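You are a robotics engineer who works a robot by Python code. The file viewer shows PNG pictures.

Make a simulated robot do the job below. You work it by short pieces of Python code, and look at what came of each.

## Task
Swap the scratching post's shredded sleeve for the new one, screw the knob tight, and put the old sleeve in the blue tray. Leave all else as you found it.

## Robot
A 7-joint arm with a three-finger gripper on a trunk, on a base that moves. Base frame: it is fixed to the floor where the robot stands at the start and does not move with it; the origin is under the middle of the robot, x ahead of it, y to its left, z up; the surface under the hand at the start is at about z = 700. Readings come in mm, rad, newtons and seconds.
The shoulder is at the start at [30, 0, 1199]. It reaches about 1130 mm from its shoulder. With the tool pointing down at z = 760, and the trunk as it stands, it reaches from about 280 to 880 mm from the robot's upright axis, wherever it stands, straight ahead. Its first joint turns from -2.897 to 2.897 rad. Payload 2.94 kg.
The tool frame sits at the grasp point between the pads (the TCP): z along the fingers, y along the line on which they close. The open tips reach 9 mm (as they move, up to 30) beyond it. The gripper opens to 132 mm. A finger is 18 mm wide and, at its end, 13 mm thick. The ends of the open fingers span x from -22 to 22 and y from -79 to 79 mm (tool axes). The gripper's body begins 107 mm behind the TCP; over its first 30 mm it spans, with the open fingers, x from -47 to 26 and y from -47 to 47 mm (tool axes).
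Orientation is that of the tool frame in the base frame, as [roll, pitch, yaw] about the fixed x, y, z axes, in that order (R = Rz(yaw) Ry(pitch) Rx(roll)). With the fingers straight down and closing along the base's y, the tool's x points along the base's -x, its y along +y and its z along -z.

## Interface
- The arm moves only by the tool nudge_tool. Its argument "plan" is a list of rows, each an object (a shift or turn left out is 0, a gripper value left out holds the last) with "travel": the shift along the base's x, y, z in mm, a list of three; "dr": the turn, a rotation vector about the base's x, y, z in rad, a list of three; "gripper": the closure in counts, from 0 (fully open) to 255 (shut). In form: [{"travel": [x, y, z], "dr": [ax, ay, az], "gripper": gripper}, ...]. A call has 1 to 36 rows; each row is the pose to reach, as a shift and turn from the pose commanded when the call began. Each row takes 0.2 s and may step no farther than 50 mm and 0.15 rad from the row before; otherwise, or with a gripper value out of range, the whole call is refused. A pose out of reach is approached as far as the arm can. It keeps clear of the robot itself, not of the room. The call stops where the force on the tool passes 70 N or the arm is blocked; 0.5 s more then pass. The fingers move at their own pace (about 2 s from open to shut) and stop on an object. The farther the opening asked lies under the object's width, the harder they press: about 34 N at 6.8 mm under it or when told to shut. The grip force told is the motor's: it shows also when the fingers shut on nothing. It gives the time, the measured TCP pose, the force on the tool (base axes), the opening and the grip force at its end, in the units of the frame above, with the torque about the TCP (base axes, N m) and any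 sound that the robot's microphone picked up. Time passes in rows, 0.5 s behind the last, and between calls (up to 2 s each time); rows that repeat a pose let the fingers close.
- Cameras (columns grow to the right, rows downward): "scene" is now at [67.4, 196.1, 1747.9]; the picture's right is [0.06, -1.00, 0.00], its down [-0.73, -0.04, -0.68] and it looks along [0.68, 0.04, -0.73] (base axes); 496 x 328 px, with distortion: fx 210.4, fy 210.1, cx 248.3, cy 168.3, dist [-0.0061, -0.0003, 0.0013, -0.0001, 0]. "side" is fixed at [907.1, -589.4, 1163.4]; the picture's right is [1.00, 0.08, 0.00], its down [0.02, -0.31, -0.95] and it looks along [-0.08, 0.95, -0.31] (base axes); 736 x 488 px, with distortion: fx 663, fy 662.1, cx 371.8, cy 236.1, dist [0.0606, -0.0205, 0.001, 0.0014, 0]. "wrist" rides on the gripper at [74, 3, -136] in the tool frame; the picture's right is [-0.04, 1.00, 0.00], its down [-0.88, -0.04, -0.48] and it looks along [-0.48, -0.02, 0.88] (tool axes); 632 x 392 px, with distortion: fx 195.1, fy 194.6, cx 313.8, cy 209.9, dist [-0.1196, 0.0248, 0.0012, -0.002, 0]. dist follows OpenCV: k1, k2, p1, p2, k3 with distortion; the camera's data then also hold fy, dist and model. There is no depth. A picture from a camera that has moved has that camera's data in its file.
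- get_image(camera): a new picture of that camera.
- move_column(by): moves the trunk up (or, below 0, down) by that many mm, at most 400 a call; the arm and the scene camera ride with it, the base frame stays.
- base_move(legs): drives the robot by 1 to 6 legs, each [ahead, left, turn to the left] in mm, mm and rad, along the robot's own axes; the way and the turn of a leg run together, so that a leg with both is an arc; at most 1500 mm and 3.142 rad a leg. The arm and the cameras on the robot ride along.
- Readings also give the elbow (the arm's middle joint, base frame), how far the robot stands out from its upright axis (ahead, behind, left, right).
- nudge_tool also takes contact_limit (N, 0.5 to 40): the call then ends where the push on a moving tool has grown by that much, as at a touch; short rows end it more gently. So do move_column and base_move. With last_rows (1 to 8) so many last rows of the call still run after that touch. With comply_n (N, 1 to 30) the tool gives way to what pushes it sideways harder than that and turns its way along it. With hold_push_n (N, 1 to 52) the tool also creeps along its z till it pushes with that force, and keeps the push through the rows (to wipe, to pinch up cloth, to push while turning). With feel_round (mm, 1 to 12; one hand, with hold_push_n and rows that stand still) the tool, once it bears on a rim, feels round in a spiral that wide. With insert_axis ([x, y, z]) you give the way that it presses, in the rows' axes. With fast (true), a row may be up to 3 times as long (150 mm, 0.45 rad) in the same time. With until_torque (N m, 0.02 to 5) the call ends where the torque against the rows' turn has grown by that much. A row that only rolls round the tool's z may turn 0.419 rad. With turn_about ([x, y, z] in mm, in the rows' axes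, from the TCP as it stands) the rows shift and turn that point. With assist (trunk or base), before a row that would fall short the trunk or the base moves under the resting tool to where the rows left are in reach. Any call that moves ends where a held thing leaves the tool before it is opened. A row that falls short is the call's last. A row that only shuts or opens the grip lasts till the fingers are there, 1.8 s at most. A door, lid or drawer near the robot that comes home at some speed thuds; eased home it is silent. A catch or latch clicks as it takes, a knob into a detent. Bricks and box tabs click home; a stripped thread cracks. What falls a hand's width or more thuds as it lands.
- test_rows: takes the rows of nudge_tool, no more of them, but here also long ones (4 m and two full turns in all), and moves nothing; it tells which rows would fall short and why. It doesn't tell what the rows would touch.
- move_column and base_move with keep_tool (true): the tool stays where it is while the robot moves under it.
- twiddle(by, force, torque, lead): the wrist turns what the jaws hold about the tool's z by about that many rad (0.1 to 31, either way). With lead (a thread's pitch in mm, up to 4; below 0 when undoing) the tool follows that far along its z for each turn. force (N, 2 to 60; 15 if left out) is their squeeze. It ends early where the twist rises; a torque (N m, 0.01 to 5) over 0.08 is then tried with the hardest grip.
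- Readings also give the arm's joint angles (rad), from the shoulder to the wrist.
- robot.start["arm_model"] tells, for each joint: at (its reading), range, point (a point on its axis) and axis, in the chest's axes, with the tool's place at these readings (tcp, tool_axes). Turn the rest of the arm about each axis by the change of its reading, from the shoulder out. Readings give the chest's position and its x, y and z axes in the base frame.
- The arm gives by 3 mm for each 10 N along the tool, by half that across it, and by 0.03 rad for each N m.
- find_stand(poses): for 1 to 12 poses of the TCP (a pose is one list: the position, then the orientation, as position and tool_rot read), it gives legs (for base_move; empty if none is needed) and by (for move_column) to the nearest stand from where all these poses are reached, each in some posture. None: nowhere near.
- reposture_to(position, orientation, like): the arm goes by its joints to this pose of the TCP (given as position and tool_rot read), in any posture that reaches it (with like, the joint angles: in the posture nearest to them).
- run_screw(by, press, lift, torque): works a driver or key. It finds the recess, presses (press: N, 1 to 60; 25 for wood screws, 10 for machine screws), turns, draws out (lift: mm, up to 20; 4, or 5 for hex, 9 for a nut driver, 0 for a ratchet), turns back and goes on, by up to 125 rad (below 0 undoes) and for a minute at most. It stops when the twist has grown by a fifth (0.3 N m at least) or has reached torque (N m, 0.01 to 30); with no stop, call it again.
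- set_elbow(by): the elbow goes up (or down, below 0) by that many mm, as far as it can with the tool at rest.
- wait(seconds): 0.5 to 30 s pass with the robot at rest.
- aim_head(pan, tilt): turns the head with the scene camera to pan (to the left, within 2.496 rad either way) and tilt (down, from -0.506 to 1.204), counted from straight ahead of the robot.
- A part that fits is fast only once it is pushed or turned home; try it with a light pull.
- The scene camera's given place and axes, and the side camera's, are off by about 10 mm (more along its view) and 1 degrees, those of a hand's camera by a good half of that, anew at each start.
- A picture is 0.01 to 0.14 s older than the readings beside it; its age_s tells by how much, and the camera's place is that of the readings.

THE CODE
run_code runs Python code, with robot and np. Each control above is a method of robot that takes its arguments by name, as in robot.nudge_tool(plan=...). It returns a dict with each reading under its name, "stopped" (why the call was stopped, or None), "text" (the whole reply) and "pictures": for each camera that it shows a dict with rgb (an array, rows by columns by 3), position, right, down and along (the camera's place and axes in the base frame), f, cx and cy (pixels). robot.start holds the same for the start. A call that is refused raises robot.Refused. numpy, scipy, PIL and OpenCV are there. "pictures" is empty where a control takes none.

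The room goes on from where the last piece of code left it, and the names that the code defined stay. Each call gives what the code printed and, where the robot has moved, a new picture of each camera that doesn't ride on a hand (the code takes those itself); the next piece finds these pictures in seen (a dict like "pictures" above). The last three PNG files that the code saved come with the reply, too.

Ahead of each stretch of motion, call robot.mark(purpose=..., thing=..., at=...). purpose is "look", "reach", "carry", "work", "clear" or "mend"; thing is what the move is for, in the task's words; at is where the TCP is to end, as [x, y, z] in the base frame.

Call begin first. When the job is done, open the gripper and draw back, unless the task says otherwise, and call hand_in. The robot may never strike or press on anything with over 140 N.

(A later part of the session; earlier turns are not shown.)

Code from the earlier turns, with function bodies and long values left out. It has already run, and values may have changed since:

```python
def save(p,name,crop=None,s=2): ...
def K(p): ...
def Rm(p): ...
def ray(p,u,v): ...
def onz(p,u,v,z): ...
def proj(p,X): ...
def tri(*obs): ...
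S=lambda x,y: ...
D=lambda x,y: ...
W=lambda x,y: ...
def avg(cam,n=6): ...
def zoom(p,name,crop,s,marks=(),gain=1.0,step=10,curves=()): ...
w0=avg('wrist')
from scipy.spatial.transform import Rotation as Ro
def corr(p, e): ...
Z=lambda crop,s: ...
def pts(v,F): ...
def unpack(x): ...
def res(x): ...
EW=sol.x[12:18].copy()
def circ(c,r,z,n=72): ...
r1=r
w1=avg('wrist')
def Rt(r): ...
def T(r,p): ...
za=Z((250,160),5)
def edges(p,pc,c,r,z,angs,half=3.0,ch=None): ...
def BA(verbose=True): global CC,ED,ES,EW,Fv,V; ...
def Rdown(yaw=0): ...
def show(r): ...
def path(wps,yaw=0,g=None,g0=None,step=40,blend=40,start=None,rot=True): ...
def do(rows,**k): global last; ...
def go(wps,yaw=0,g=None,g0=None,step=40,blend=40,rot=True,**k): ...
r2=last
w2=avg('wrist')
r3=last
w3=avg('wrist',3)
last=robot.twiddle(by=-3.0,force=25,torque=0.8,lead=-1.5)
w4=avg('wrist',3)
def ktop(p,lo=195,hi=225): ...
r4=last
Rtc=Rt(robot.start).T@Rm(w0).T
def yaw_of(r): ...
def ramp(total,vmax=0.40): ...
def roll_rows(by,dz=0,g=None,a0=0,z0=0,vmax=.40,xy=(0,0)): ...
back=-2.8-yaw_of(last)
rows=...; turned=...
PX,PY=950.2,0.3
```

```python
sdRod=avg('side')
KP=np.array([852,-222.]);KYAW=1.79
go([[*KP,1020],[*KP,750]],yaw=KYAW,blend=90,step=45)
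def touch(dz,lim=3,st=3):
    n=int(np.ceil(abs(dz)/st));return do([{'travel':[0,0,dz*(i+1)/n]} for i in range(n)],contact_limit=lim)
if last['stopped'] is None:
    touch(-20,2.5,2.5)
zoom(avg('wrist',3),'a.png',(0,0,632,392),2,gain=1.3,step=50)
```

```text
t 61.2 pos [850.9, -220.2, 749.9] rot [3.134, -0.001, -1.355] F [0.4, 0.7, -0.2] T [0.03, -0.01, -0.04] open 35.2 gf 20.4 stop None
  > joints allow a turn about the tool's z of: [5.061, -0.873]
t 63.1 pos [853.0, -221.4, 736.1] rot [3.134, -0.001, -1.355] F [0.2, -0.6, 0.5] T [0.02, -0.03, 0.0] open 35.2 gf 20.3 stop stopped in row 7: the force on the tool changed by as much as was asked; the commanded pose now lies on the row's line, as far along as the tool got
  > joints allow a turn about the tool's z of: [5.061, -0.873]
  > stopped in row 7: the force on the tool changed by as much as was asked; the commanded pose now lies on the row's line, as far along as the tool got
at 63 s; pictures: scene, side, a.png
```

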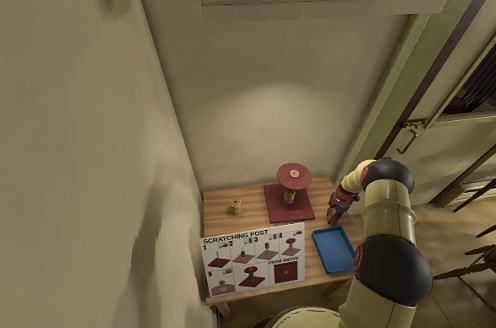

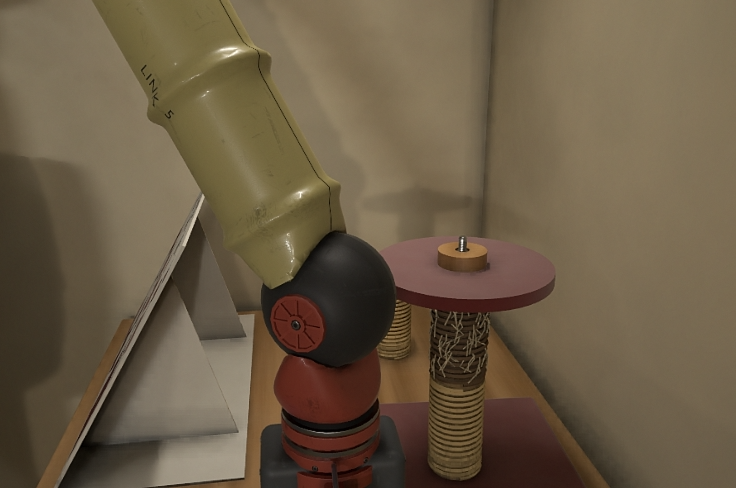

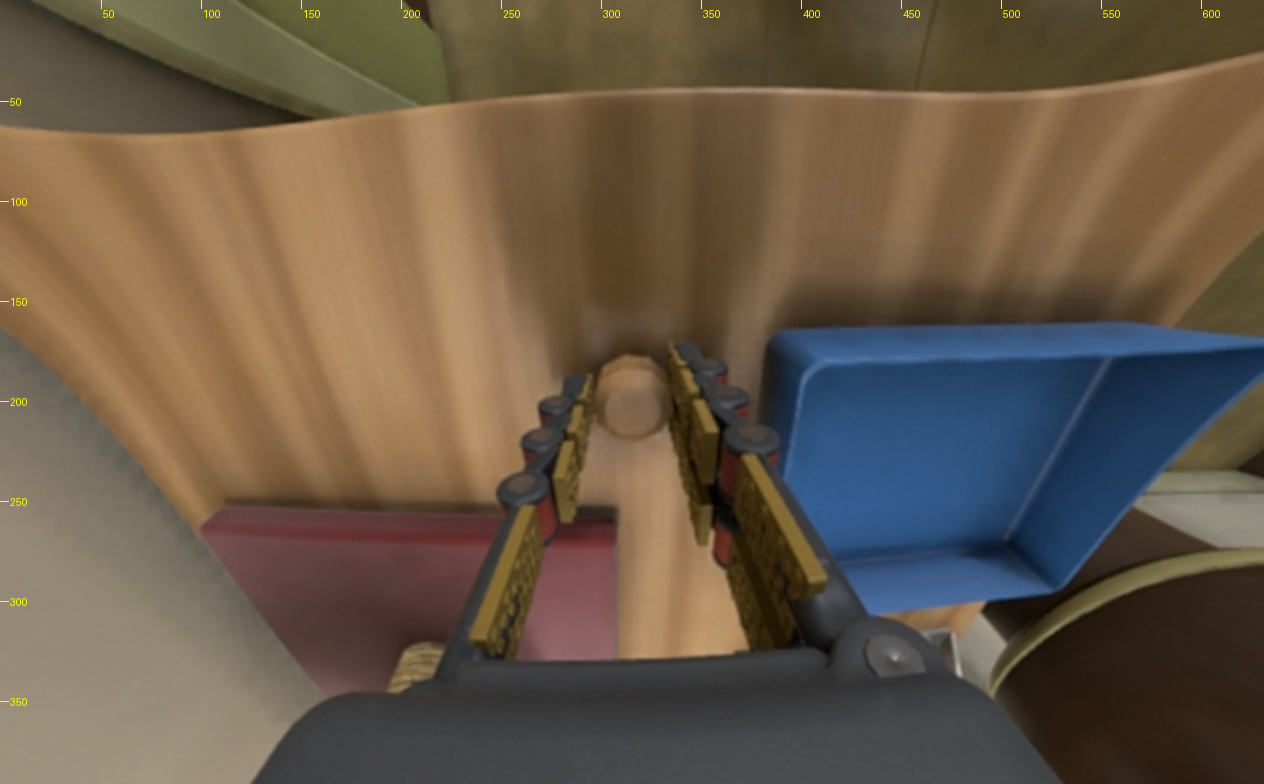

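```python
rKP=last;wKP=avg('wrist',3)
camT=np.array([74,3,-136.])
def pose(r=None):
    r=r or last;p=robot.get_image(camera='wrist')['pictures']['wrist']
    R=Rm(p).T@Rtc.T;q=np.array(p['position'])-R@camT
    print('  pose',q.round(1),r['position'],'z axis',R[:,2].round(4),Rt(r)[:,2].round(4))
    return {'position':((q+np.array(r['position']))/2).tolist(),'tool_rot':Ro.from_matrix(np.array([R,Rt(r)])).mean().as_euler('xyz').tolist()}
def go(wps,yaw=0,g=None,g0=None,step=40,blend=40,rot=True,pre=(),post=(),**k):
    rows=list(pre)+path(wps,yaw,g,g0,step,blend,start=pose(),rot=rot)
    rows+=[dict(rows[-1],**a) for a in post]
    return do(rows,**k)
KPOS=np.array(pose()['position'])
robot.mark(purpose='clear',thing='knob',at=[*KP,736])
do([{'gripper':160}])
robot.mark(purpose='reach',thing='platform of the scratching post',at=[PX,PY,979.5])
st=pose()
rows=path([[*KP,1040],[PX,PY,1040],[PX,PY,993]],yaw=0,g=143,step=40,blend=60,start=st)
# keep the hand's turn until the fingers are over the knob and the tray
rv=np.array(rows[-1]['dr']);n=len(rows);k0=next(i for i,a in enumerate(rows) if a['travel'][2]>40)
for i,a in enumerate(rows):
    t=np.clip((i-k0+1)/(n-k0-1),0,1);a['dr']=(rv*t).tolist()
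    if i<k0:a['gripper']=160
print(n,k0,np.linalg.norm(rv)/(n-k0-1))
do(rows);r5=pose()
w5=avg('wrist',4);sd5=avg('side',4)
zoom(w5,'a.png',(240,140,400,280),7,gain=1.3,curves=[proj(corr(w5,EW),circ((PX,PY),22.5,961.5))])
zoom(sd5,'b.png',(420,170,510,290),9,gain=1.4)
```

```text
pose [ 852.6 -221.5  735.1] [853.0, -221.4, 736.1] z axis [-0.007 -0.004 -1.   ] [-0.007 -0.003 -1.   ]
t 64.1 pos [852.9, -221.3, 736.1] rot [3.134, 0.001, -1.355] F [-0.4, 0.0, -0.4] T [-0.02, -0.01, -0.01] open 49.2 gf 0.0 stop None
  > mean force: [0.03, -0.13, 0.03]
  > joints allow a turn about the tool's z of: [5.061, -0.873]
  pose [ 852.4 -221.4  735.1] [852.9, -221.3, 736.1] z axis [-0.008 -0.003 -1.   ] [-0.008 -0.001 -1.   ]
22 3 0.09922131084096802
t 69.6 pos [948.7, 1.3, 994.2] rot [-3.139, 0.001, -3.138] F [-0.7, 0.2, -0.2] T [-0.02, -0.01, -0.01] open 58.0 gf 0.1 stop None
  > joints allow a turn about the tool's z of: [2.967, -2.967]
  pose [949.    0.5 993.7] [948.7, 1.3, 994.2] z axis [-0.002 -0.003 -1.   ] [ 0.001 -0.003 -1.   ]
at 70 s; pictures: scene, side, a.png, b.png
```

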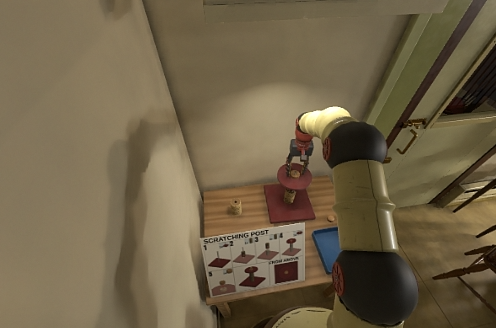

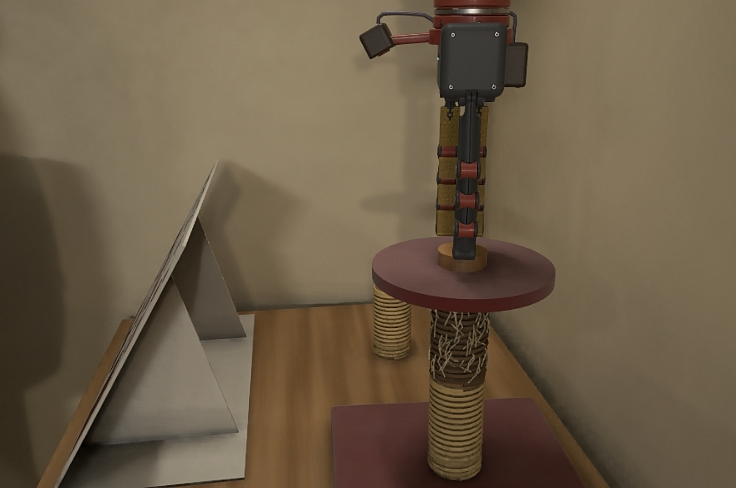

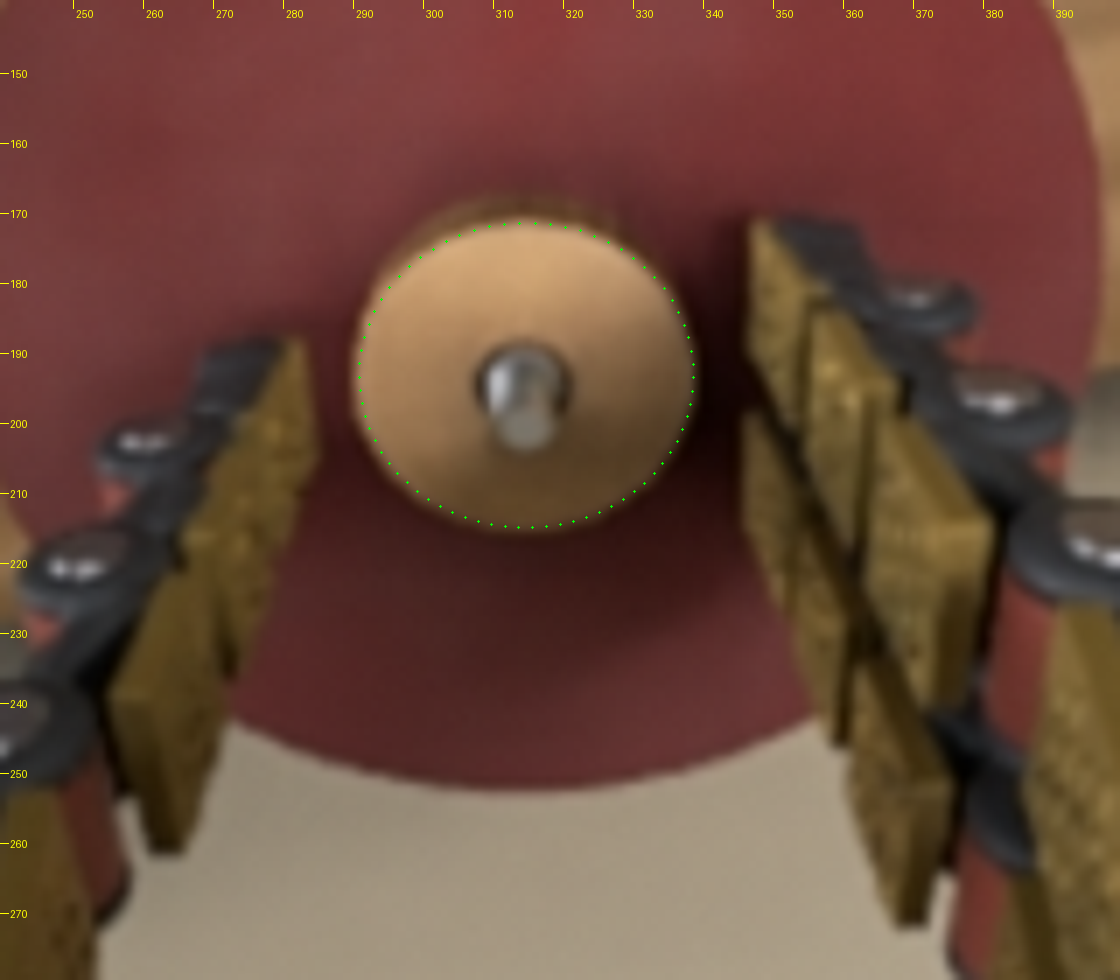

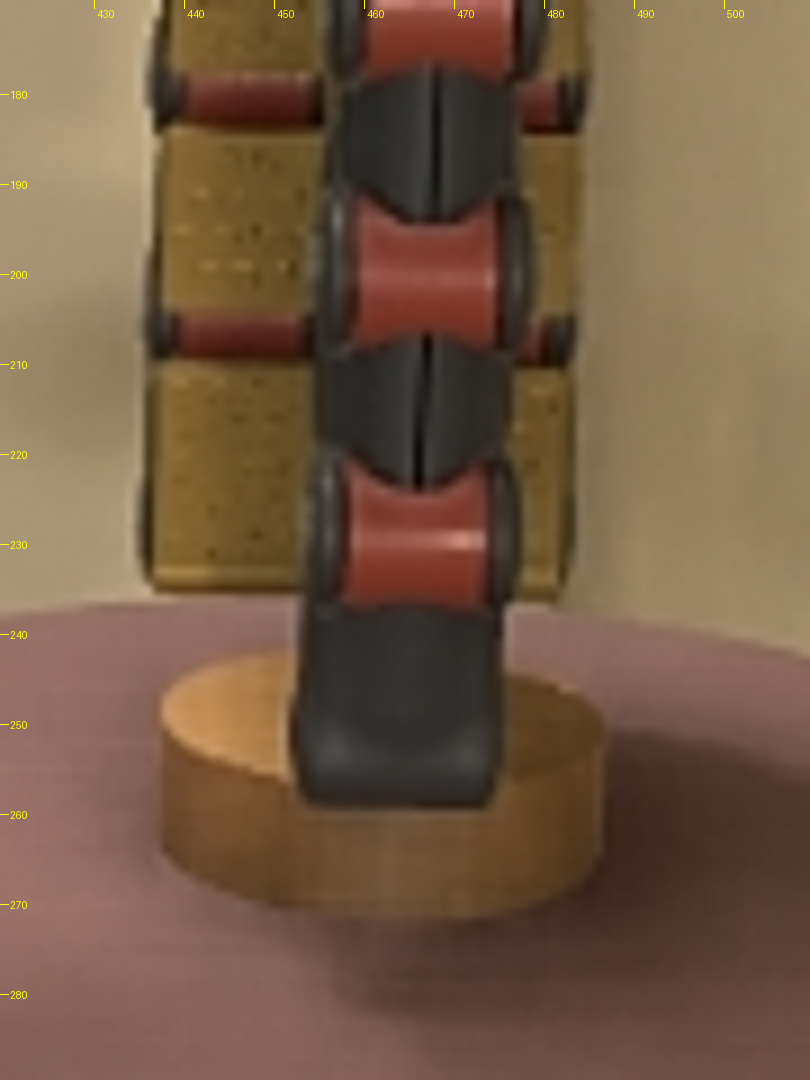

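```python
go([[PX,PY,979.5]],step=10,rot=False,post=[{'gripper':186}])
rP=pose();wP=avg('wrist',4);sdP=avg('side',4)
zoom(wP,'a.png',(240,140,400,280),7,gain=1.3)
if np.linalg.norm(last['ft_force'])<8 and 42<last['opening']<48:
    robot.mark(purpose='carry',thing='platform of the scratching post',at=[1000,-216,745])
    do([{'travel':[0,0,z]} for z in (2,6,11,16,21,26,31,36,41,46,51,55)],contact_limit=9)
sd6=avg('side',4);w6=avg('wrist',4)
zoom(sd6,'b.png',(360,140,570,330),5,gain=1.4)
```

```text
pose [949.    0.5 993.7] [948.7, 1.3, 994.2] z axis [-0.002 -0.003 -1.   ] [ 0.001 -0.003 -1.   ]
t 71.4 pos [949.4, 0.3, 979.1] rot [-3.137, -0.003, -3.139] F [1.4, -0.4, 0.0] T [0.01, -0.04, -0.02] open 44.7 gf 27.6 stop None
  > joints allow a turn about the tool's z of: [2.967, -2.967]
  pose [949.6   0.5 977.3] [949.4, 0.3, 979.1] z axis [-0.004 -0.004 -1.   ] [-0.003 -0.005 -1.   ]
t 74.3 pos [950.8, -2.0, 1032.1] rot [-3.137, -0.003, -3.137] F [-0.1, 0.0, -0.8] T [0.03, -0.01, -0.01] open 44.7 gf 27.4 stop None
  > joints allow a turn about the tool's z of: [2.967, -2.967]
at 74 s; pictures: scene, side, a.png, b.png
```

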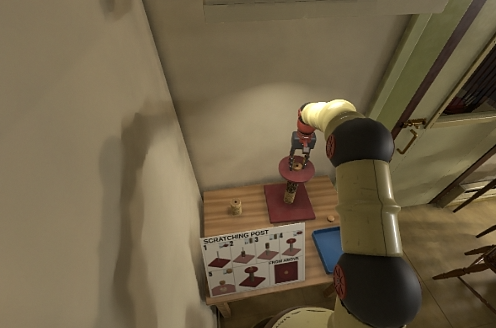

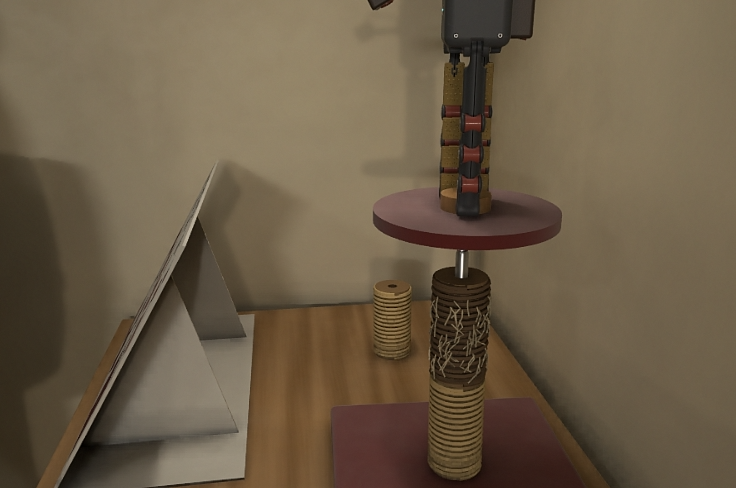

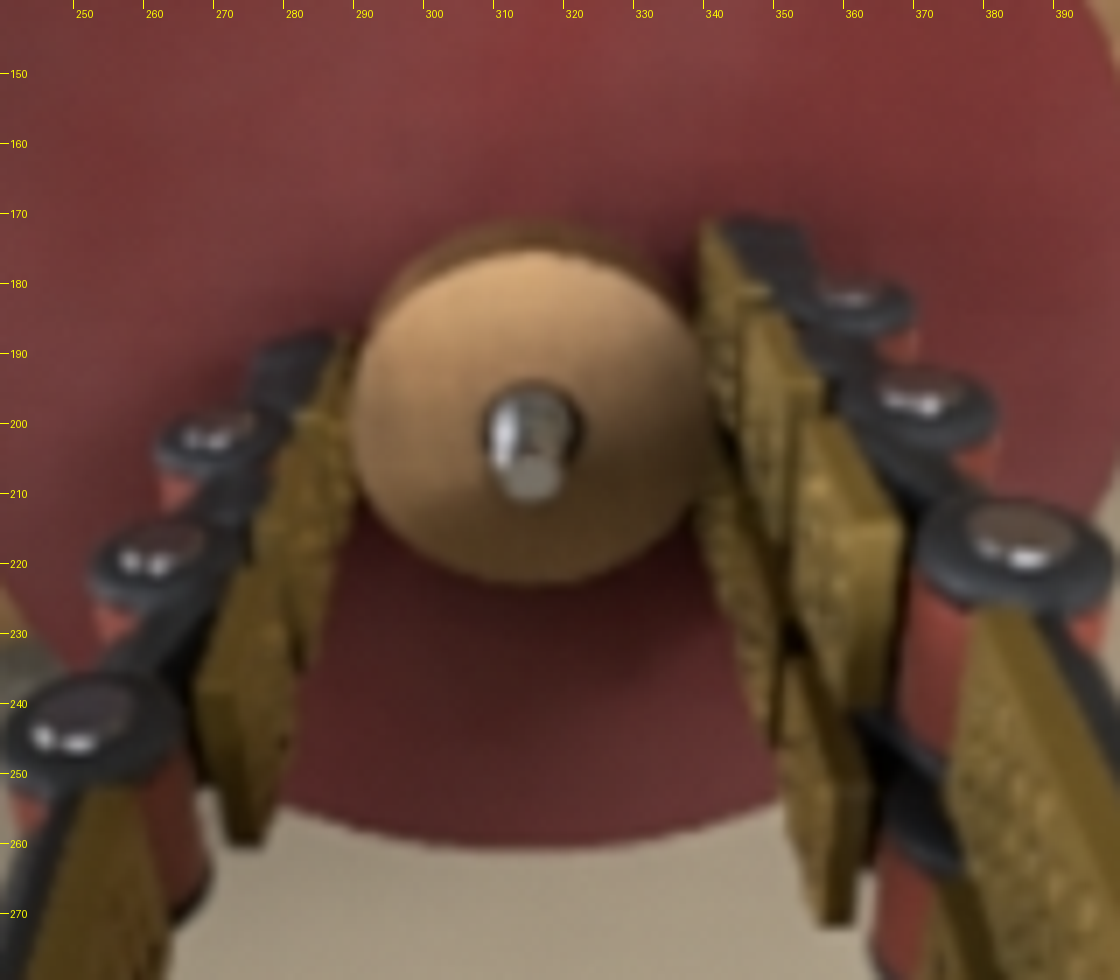

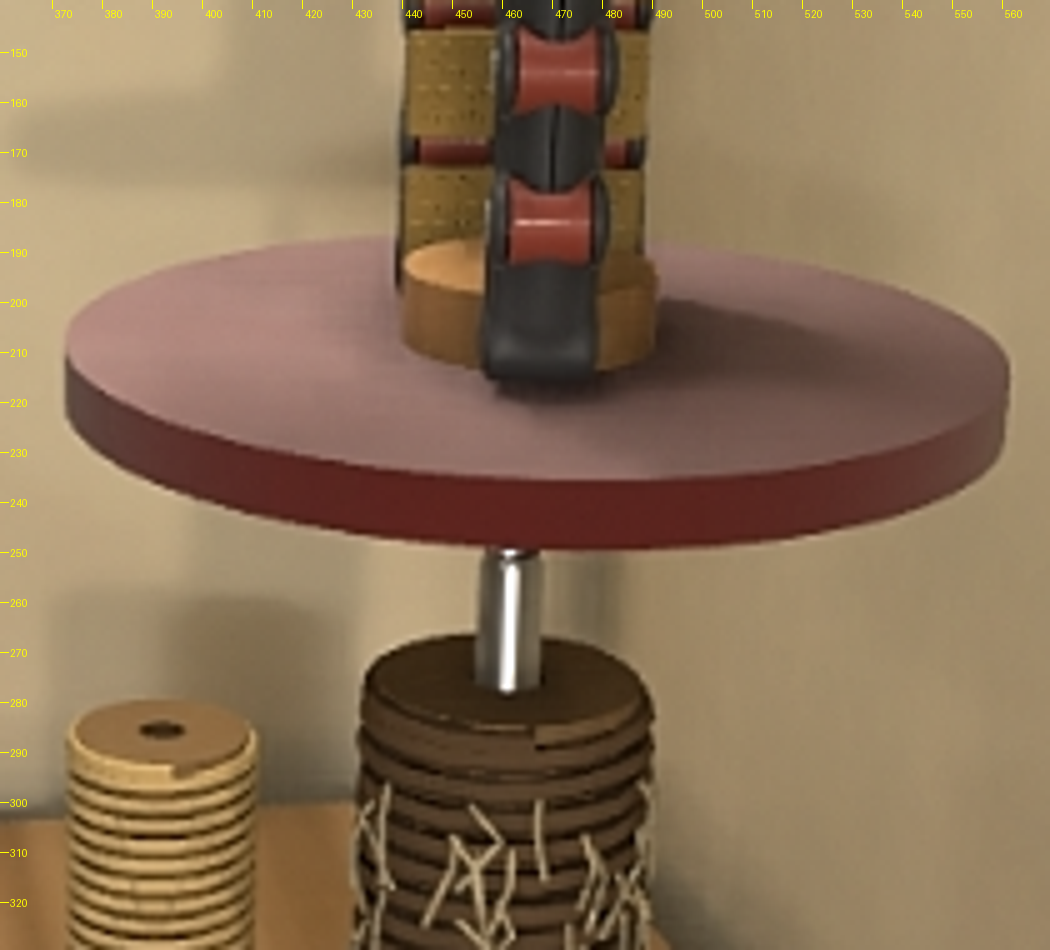

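```python
r6=pose()
c=corr(wKP,EW)
b1,b2=onz(c,101,263,722),onz(c,308,272,722);t1,t2=onz(c,100,65.5,700),onz(c,300,45.5,700)
print(b1,b2,t1,t2)
PP=np.array([995,-217.])
dl=lambda a,b,p:abs((b-a)[0]*(p[1]-a[1])-(b-a)[1]*(p[0]-a[0]))/np.linalg.norm((b-a)[:2])
print('to base',dl(b1,b2,PP),'to edge',dl(t1,t2,PP),'to knob',np.linalg.norm(PP-KPOS[:2]))
if dl(b1,b2,PP)>92:
    go([[*PP,1042],[*PP,755]],blend=65,step=40)
    if last['stopped'] is None: touch(-20,3,2.5)
zoom(avg('wrist',3),'a.png',(0,0,632,392),2,gain=1.3,step=50)
```

```text
pose [ 951.9   -1.1 1033.1] [950.8, -2.0, 1032.1] z axis [-0.004 -0.004 -1.   ] [-0.003 -0.005 -1.   ]
[1085.113 -104.307  722.   ] [ 845.551 -138.287  722.   ] [1035.629 -302.402  700.   ] [ 882.801 -335.132  700.   ]
to base 98.92112200004901 to edge 92.01687556712257 to knob 142.253202153002
  pose [ 951.9   -1.1 1033.1] [950.8, -2.0, 1032.1] z axis [-0.004 -0.004 -1.   ] [-0.003 -0.005 -1.   ]
t 79.1 pos [994.4, -215.9, 755.2] rot [-3.137, 0.002, -3.137] F [-0.8, 0.4, -1.5] T [0.0, 0.01, 0.0] open 44.7 gf 27.6 stop None
  > joints allow a turn about the tool's z of: [3.142, -2.618]
t 81.2 pos [994.6, -216.3, 743.2] rot [-3.139, 0.002, -3.137] F [0.0, -1.1, -1.9] T [0.02, -0.04, -0.06] open 44.7 gf 28.0 stop stopped in row 8: the force on the tool changed by as much as was asked; the commanded pose now lies on the row's line, as far along as the tool got
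  > joints allow a turn about the tool's z of: [3.142, -2.618]
  > stopped in row 8: the force on the tool changed by as much as was asked; the commanded pose now lies on the row's line, as far along as the tool got
at 81 s; pictures: scene, side, a.png
```

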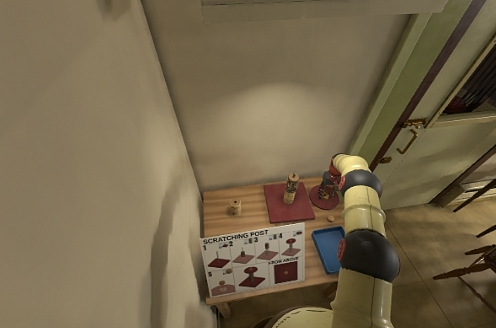

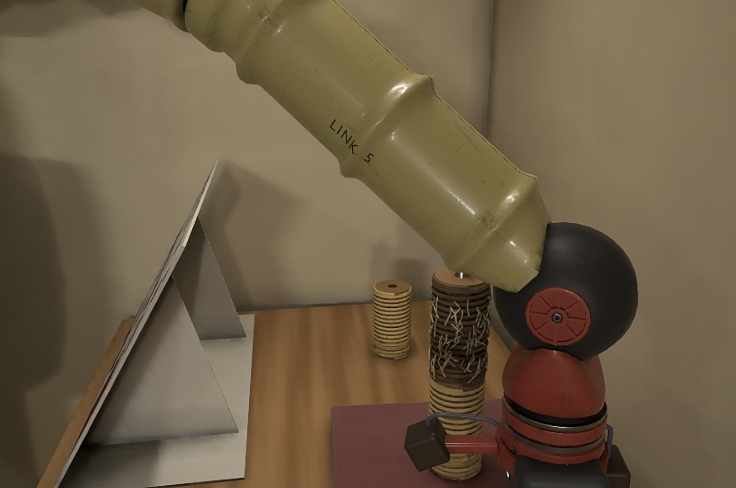

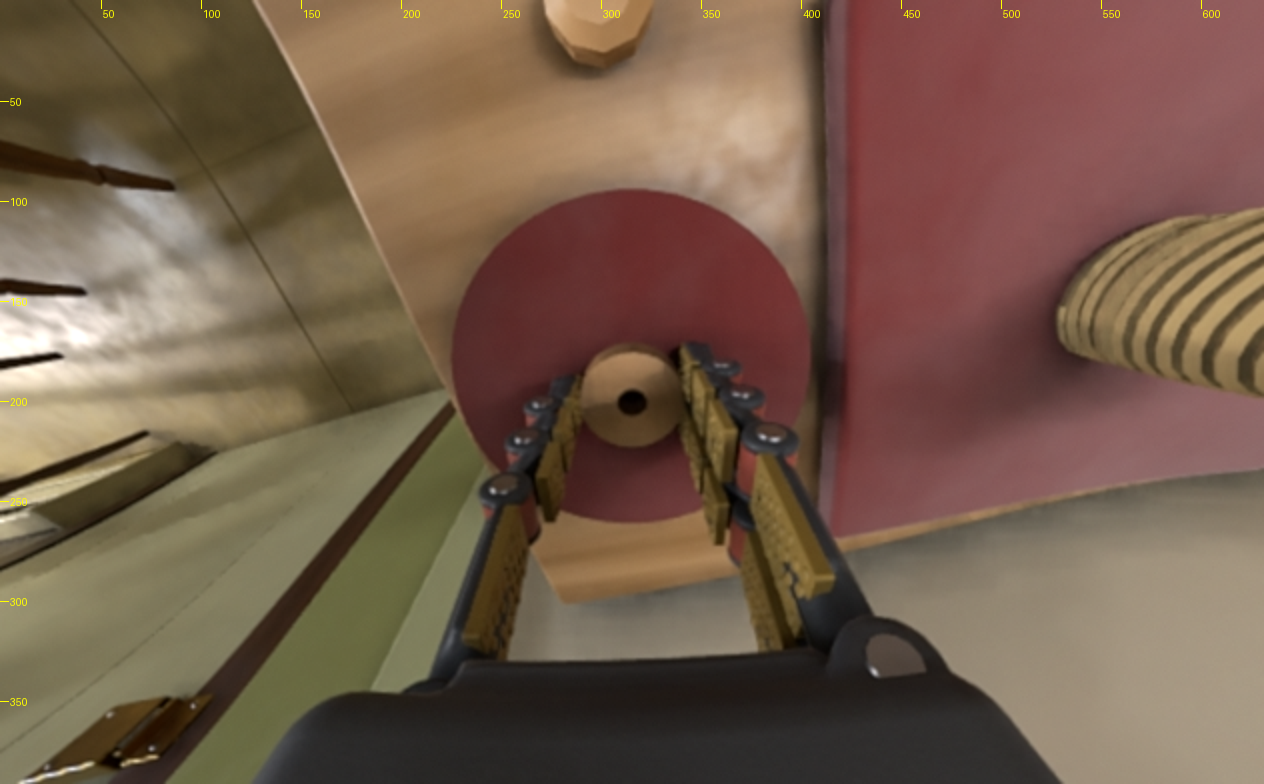

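```python
PPOS=np.array(pose()['position'])
robot.mark(purpose='clear',thing='platform of the scratching post',at=PPOS.tolist())
do([{'gripper':145}])
wPP=avg('wrist',3)
robot.mark(purpose='reach',thing='shredded sleeve',at=[PX,PY,920])
go([[*PP,1045],[PX,PY,1045],[PX,PY,975]],g=100,blend=45,step=45)
r7=pose();w7=avg('wrist',4);sd7=avg('side',4)
zoom(w7,'a.png',(220,40,600,290),3,gain=1.3,curves=[proj(corr(w7,EW),circ((PX,PY),28,935))])
zoom(sd7,'b.png',(360,170,520,400),5,gain=1.4)
```

```text
pose [ 995.4 -216.9  742.6] [994.6, -216.3, 743.2] z axis [-0.001 -0.002 -1.   ] [ 0.002 -0.003 -1.   ]
t 82.0 pos [994.3, -216.1, 743.1] rot [-3.139, 0.002, -3.137] F [0.0, 0.1, -0.1] T [0.02, 0.0, 0.01] open 57.1 gf 0.1 stop None
  > mean force: [0.26, -0.24, -0.3]
  > joints allow a turn about the tool's z of: [3.142, -2.618]
  pose [ 995.2 -216.6  742.4] [994.3, -216.1, 743.1] z axis [-0.002 -0.001 -1.   ] [ 0.002 -0.003 -1.   ]
t 86.8 pos [950.5, 0.4, 974.2] rot [-3.14, 0.004, 3.135] F [0.0, -0.3, 0.3] T [0.0, 0.01, 0.02] open 79.9 gf 0.1 stop None
  > joints allow a turn about the tool's z of: [2.967, -2.967]
  pose [950.6   1.2 973.4] [950.5, 0.4, 974.2] z axis [ 0.001 -0.003 -1.   ] [ 0.004 -0.002 -1.   ]
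at 87 s; pictures: scene, side, a.png, b.png
```

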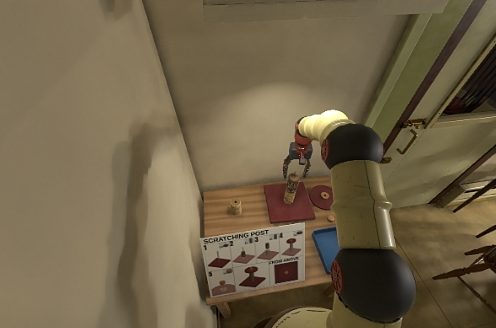

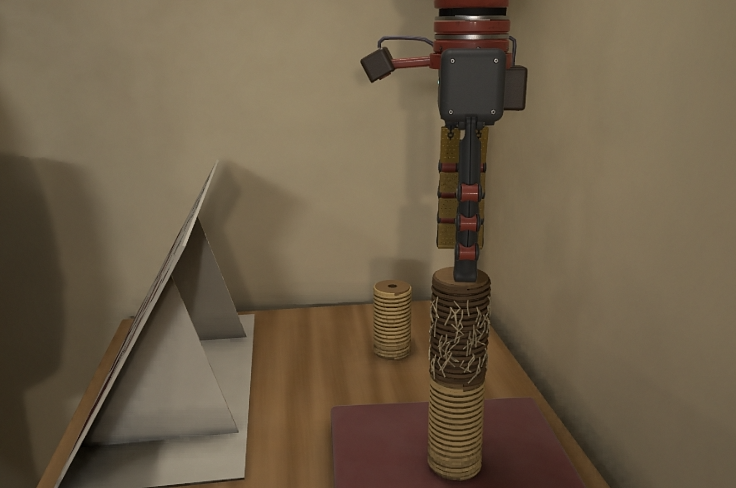

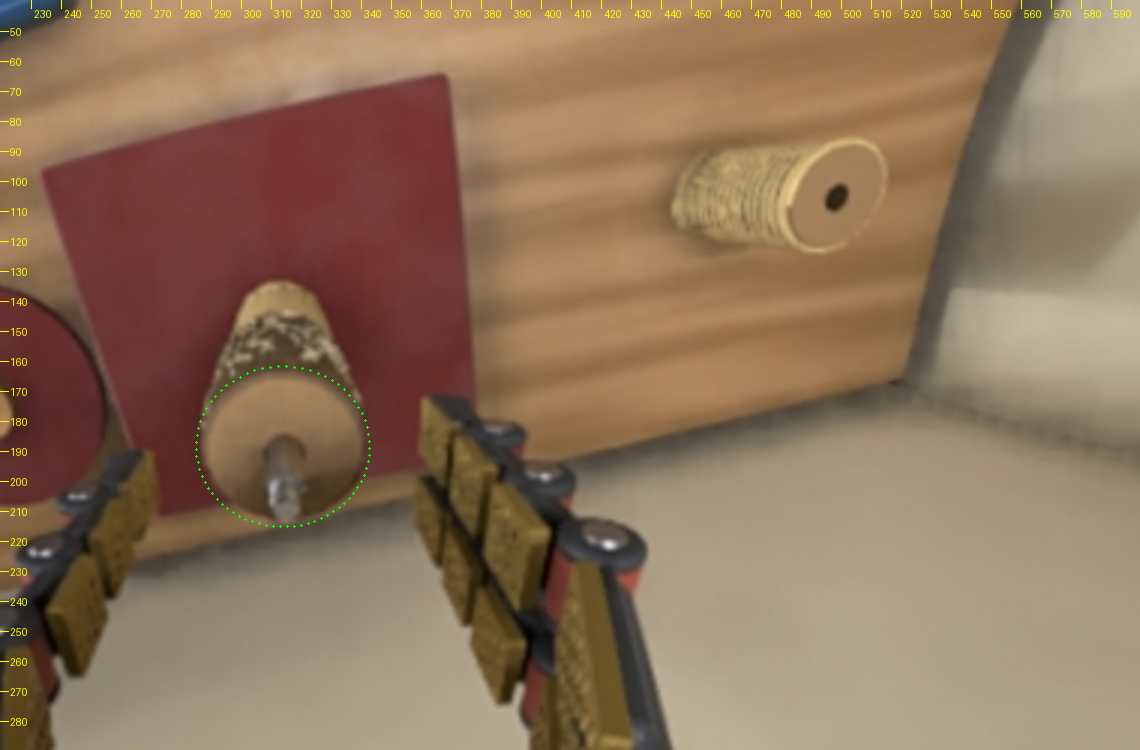

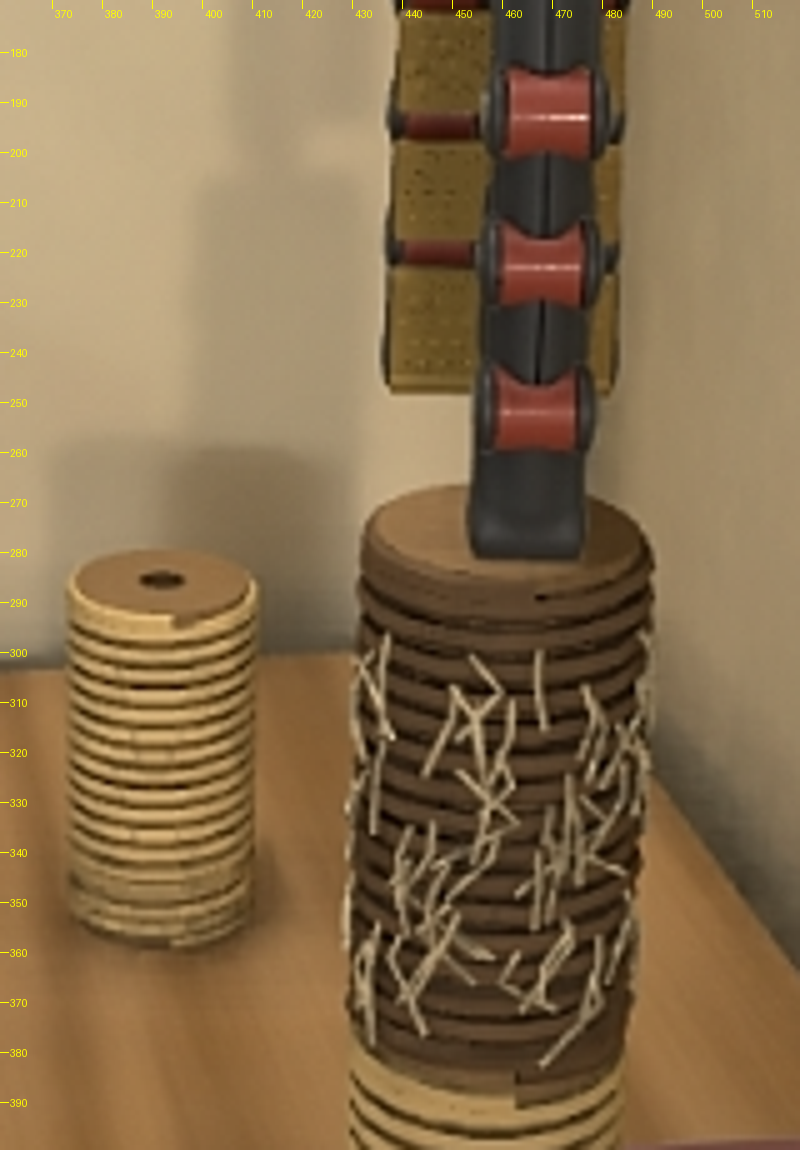

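```python
go([[PX-.3,PY-.3,920]],g=120,step=22,post=[{'gripper':166}])
rS=pose();wS=avg('wrist',4);sdS=avg('side',4)
zoom(wS,'a.png',(240,140,400,300),6,gain=1.3)
if np.linalg.norm(last['ft_force'])<9 and 50<last['opening']<60:
    robot.mark(purpose='carry',thing='shredded sleeve',at=[684,-204,795])
    n=33
    do([{'travel':[-.6*min(1,i/4),.6*min(1,i/4),165*i/n]} for i in range(1,n+1)],contact_limit=9)
r8=pose();sd8=avg('side',4);w8=avg('wrist',4)
zoom(sd8,'b.png',(360,60,560,420),3,gain=1.4)
zoom(w8,'c.png',(240,120,400,280),6,gain=1.3)
```

```text
pose [950.6   1.2 973.4] [950.5, 0.4, 974.2] z axis [ 0.001 -0.003 -1.   ] [ 0.004 -0.002 -1.   ]
t 89.5 pos [949.5, 0.0, 921.0] rot [3.137, 0.005, -3.139] F [0.4, 0.3, -0.3] T [0.0, -0.02, 0.03] open 54.8 gf 32.9 stop None
  > joints allow a turn about the tool's z of: [2.967, -2.967]
  pose [948.3  -0.3 921.5] [949.5, 0.0, 921.0] z axis [-0.     0.005 -1.   ] [ 0.005  0.005 -1.   ]
t 96.6 pos [948.3, 0.5, 1084.7] rot [3.138, 0.005, -3.139] F [0.4, 0.1, -1.3] T [-0.04, 0.04, -0.03] open 54.8 gf 33.0 stop None
  > joints allow a turn about the tool's z of: [2.967, -2.967]
  pose [ 948.8    0.7 1083.8] [948.3, 0.5, 1084.7] z axis [ 0.     0.004 -1.   ] [ 0.005  0.004 -1.   ]
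at 97 s; pictures: scene, side, a.png, b.png, c.png
```

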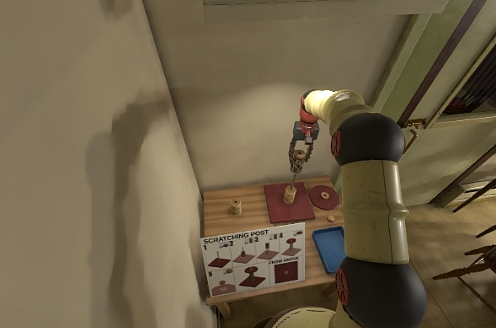

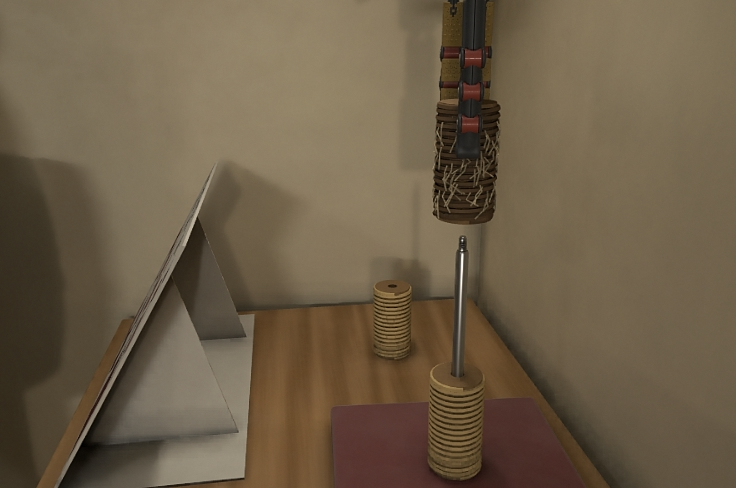

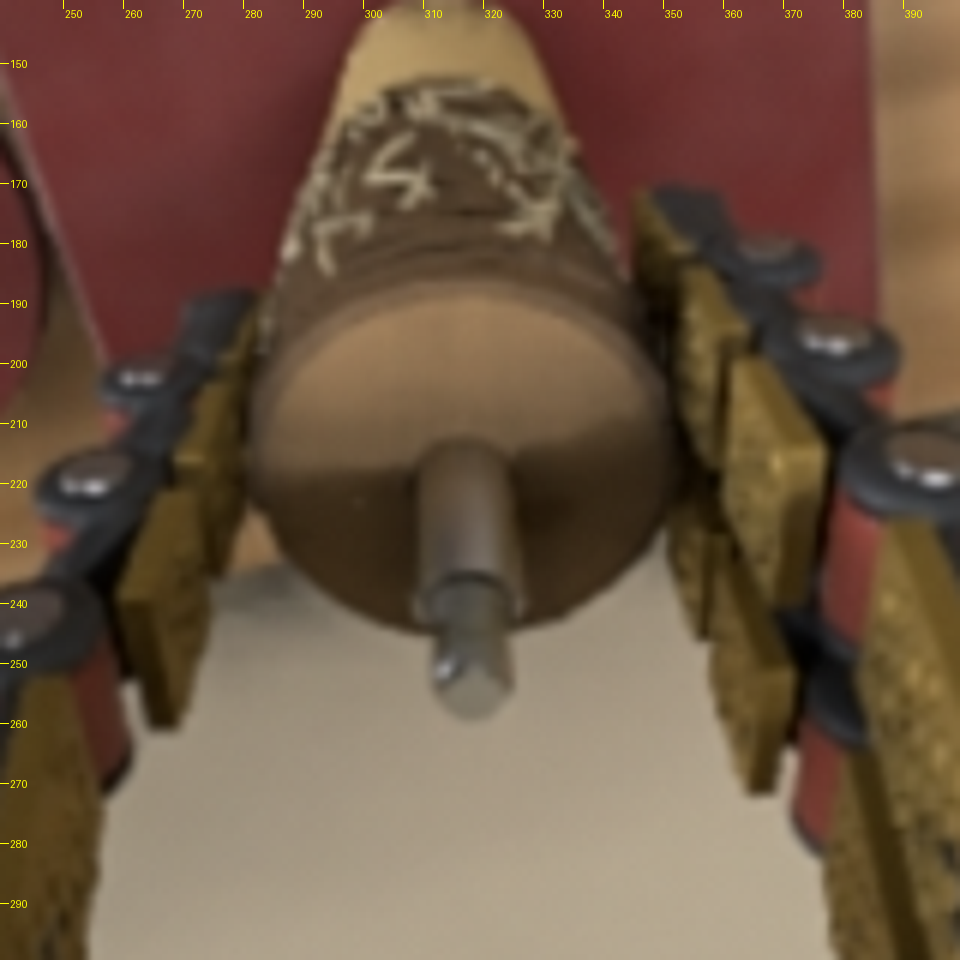

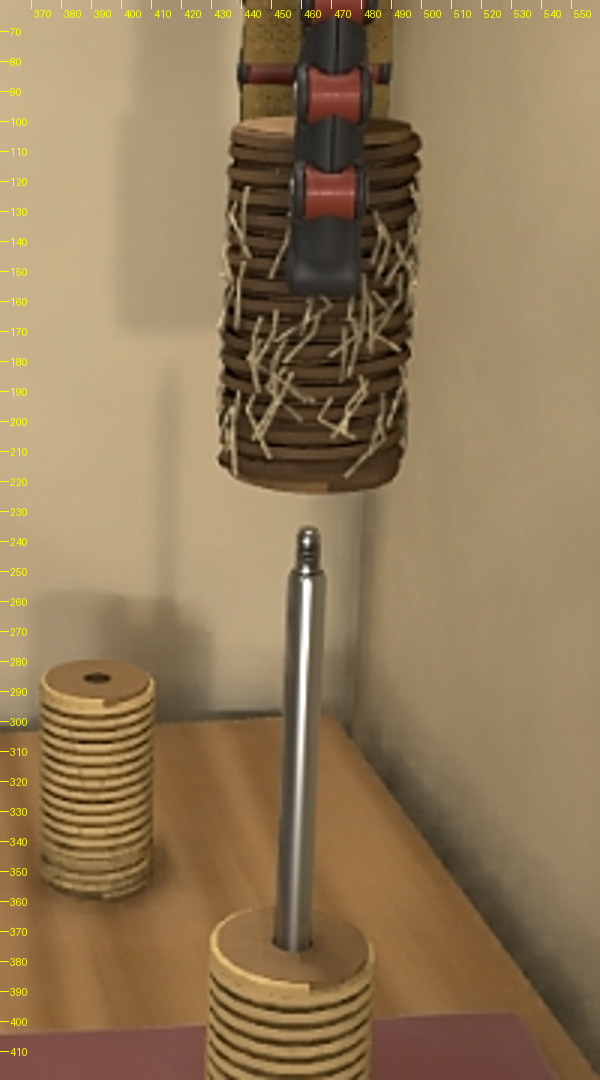

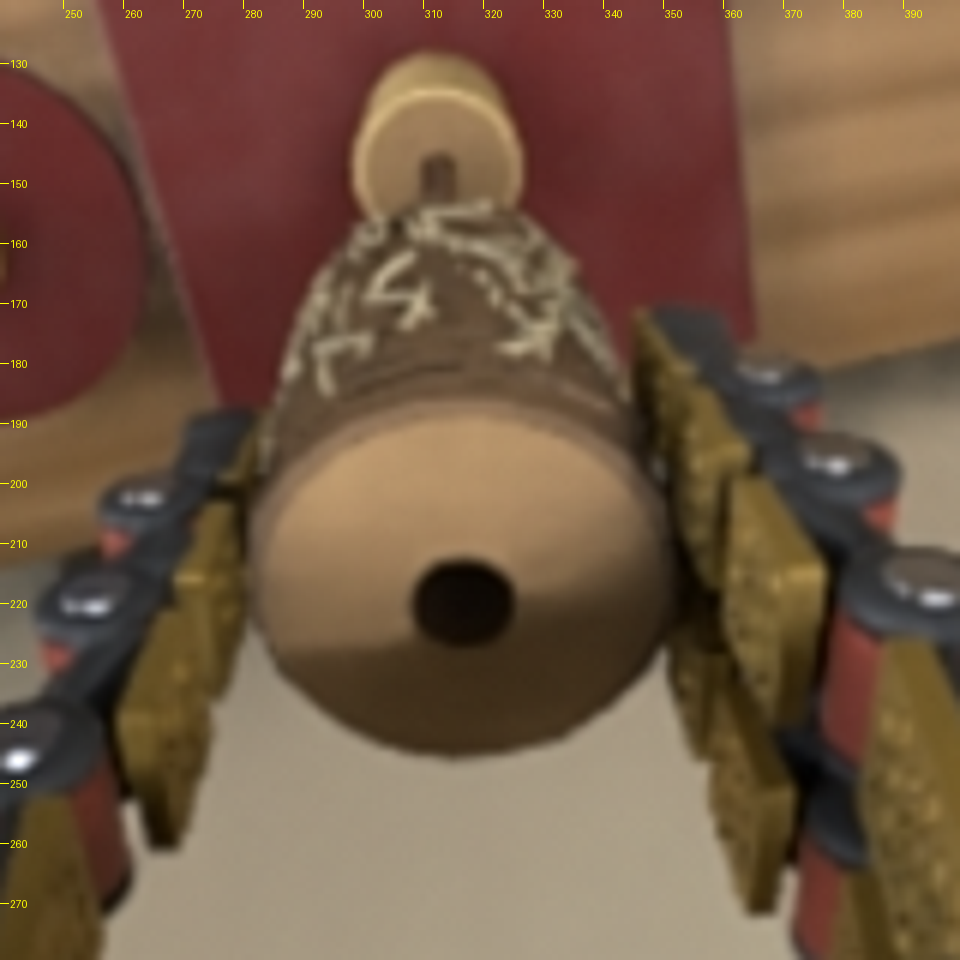

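```python
TP=np.array([683,-204.])
go([[*TP,1088],[*TP,808]],blend=110,step=45)
if last['stopped'] is None: touch(-22,3,2.5)
w9=avg('wrist',3);sd9=avg('side',6)
zoom(w9,'a.png',(0,0,632,392),2,gain=1.3,step=50)
z7=Z((220,40),3);z7d=Z((360,170),5)
print(tri((corr(w7,EW),*z7(836,197)),(CC['d'],*z7d(162,580)),(CC['w1'],*za(1169,238))))
```

```text
pose [ 948.8    0.7 1083.8] [948.3, 0.5, 1084.7] z axis [ 0.     0.004 -1.   ] [ 0.005  0.004 -1.   ]
t 101.6 pos [683.1, -205.4, 809.5] rot [3.141, -0.004, 3.136] F [0.1, -0.5, -1.3] T [0.01, -0.02, -0.02] open 54.5 gf 33.3 stop None
  > joints allow a turn about the tool's z of: [3.316, -2.443]
t 103.7 pos [683.8, -204.8, 794.8] rot [3.141, -0.004, 3.136] F [-0.2, -0.3, -0.7] T [0.03, 0.0, -0.01] open 54.5 gf 33.4 stop stopped in row 8: the force on the tool changed by as much as was asked; the commanded pose now lies on the row's line, as far along as the tool got
  > joints allow a turn about the tool's z of: [3.316, -2.443]
  > stopped in row 8: the force on the tool changed by as much as was asked; the commanded pose now lies on the row's line, as far along as the tool got
(array([872.6, 287.9, 805.7]), [1.3, 0.9, 0.6])
at 104 s; pictures: scene, side, a.png
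```

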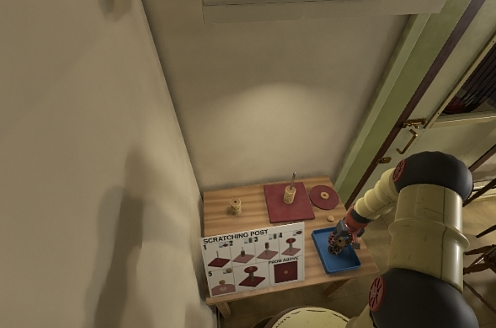

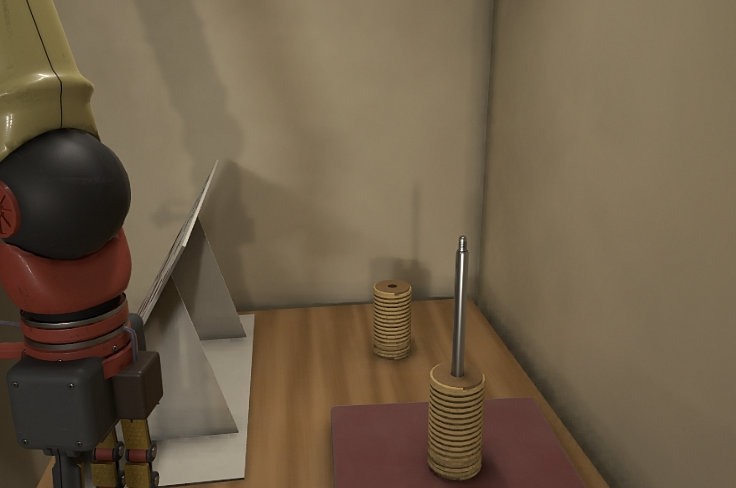

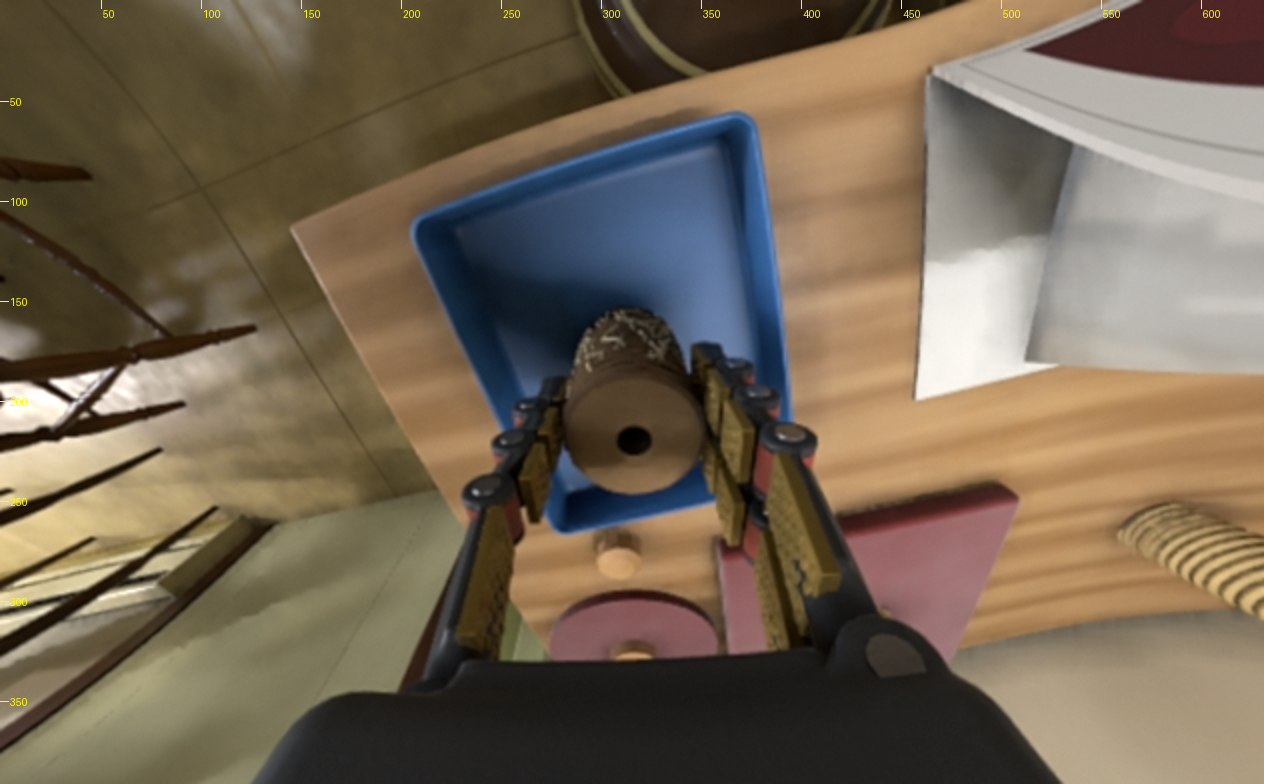

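```python
robot.mark(purpose='clear',thing='shredded sleeve',at=[*TP,795])
do([{'gripper':108}])
NP=np.array([873.3,288.3])
robot.mark(purpose='reach',thing='new sleeve',at=[*NP,792])
go([[*TP,1050],[*NP,1050],[*NP,850]],blend=100,step=48)
r10=pose();w10=avg('wrist',4);sd10=avg('side',4)
zoom(w10,'a.png',(240,120,400,260),7,gain=1.3,curves=[proj(corr(w10,EW),circ(NP,rr,806)) for rr in(6.7,27)])
zoom(sd10,'b.png',(340,220,450,370),6,gain=1.4)
```

```text
t 104.9 pos [683.7, -204.5, 795.1] rot [3.141, -0.004, 3.136] F [0.0, -0.6, 0.1] T [0.01, 0.06, -0.01] open 75.8 gf 0.0 stop None
  > mean force: [0.0, -0.03, -0.43]
  > joints allow a turn about the tool's z of: [3.316, -2.443]
  pose [ 683.  -203.6  794.3] [683.7, -204.5, 795.1] z axis [-0.006  0.003 -1.   ] [-0.004  0.001 -1.   ]
t 111.8 pos [871.7, 288.5, 849.3] rot [-3.14, 0.001, -3.139] F [0.4, -0.3, 0.6] T [-0.02, 0.01, -0.02] open 75.8 gf 0.0 stop None
  > joints allow a turn about the tool's z of: [2.443, -3.316]
  pose [873.8 289.6 848.9] [871.7, 288.5, 849.3] z axis [-0.    -0.001 -1.   ] [ 0.001 -0.002 -1.   ]
at 112 s; pictures: scene, side, a.png, b.png
```

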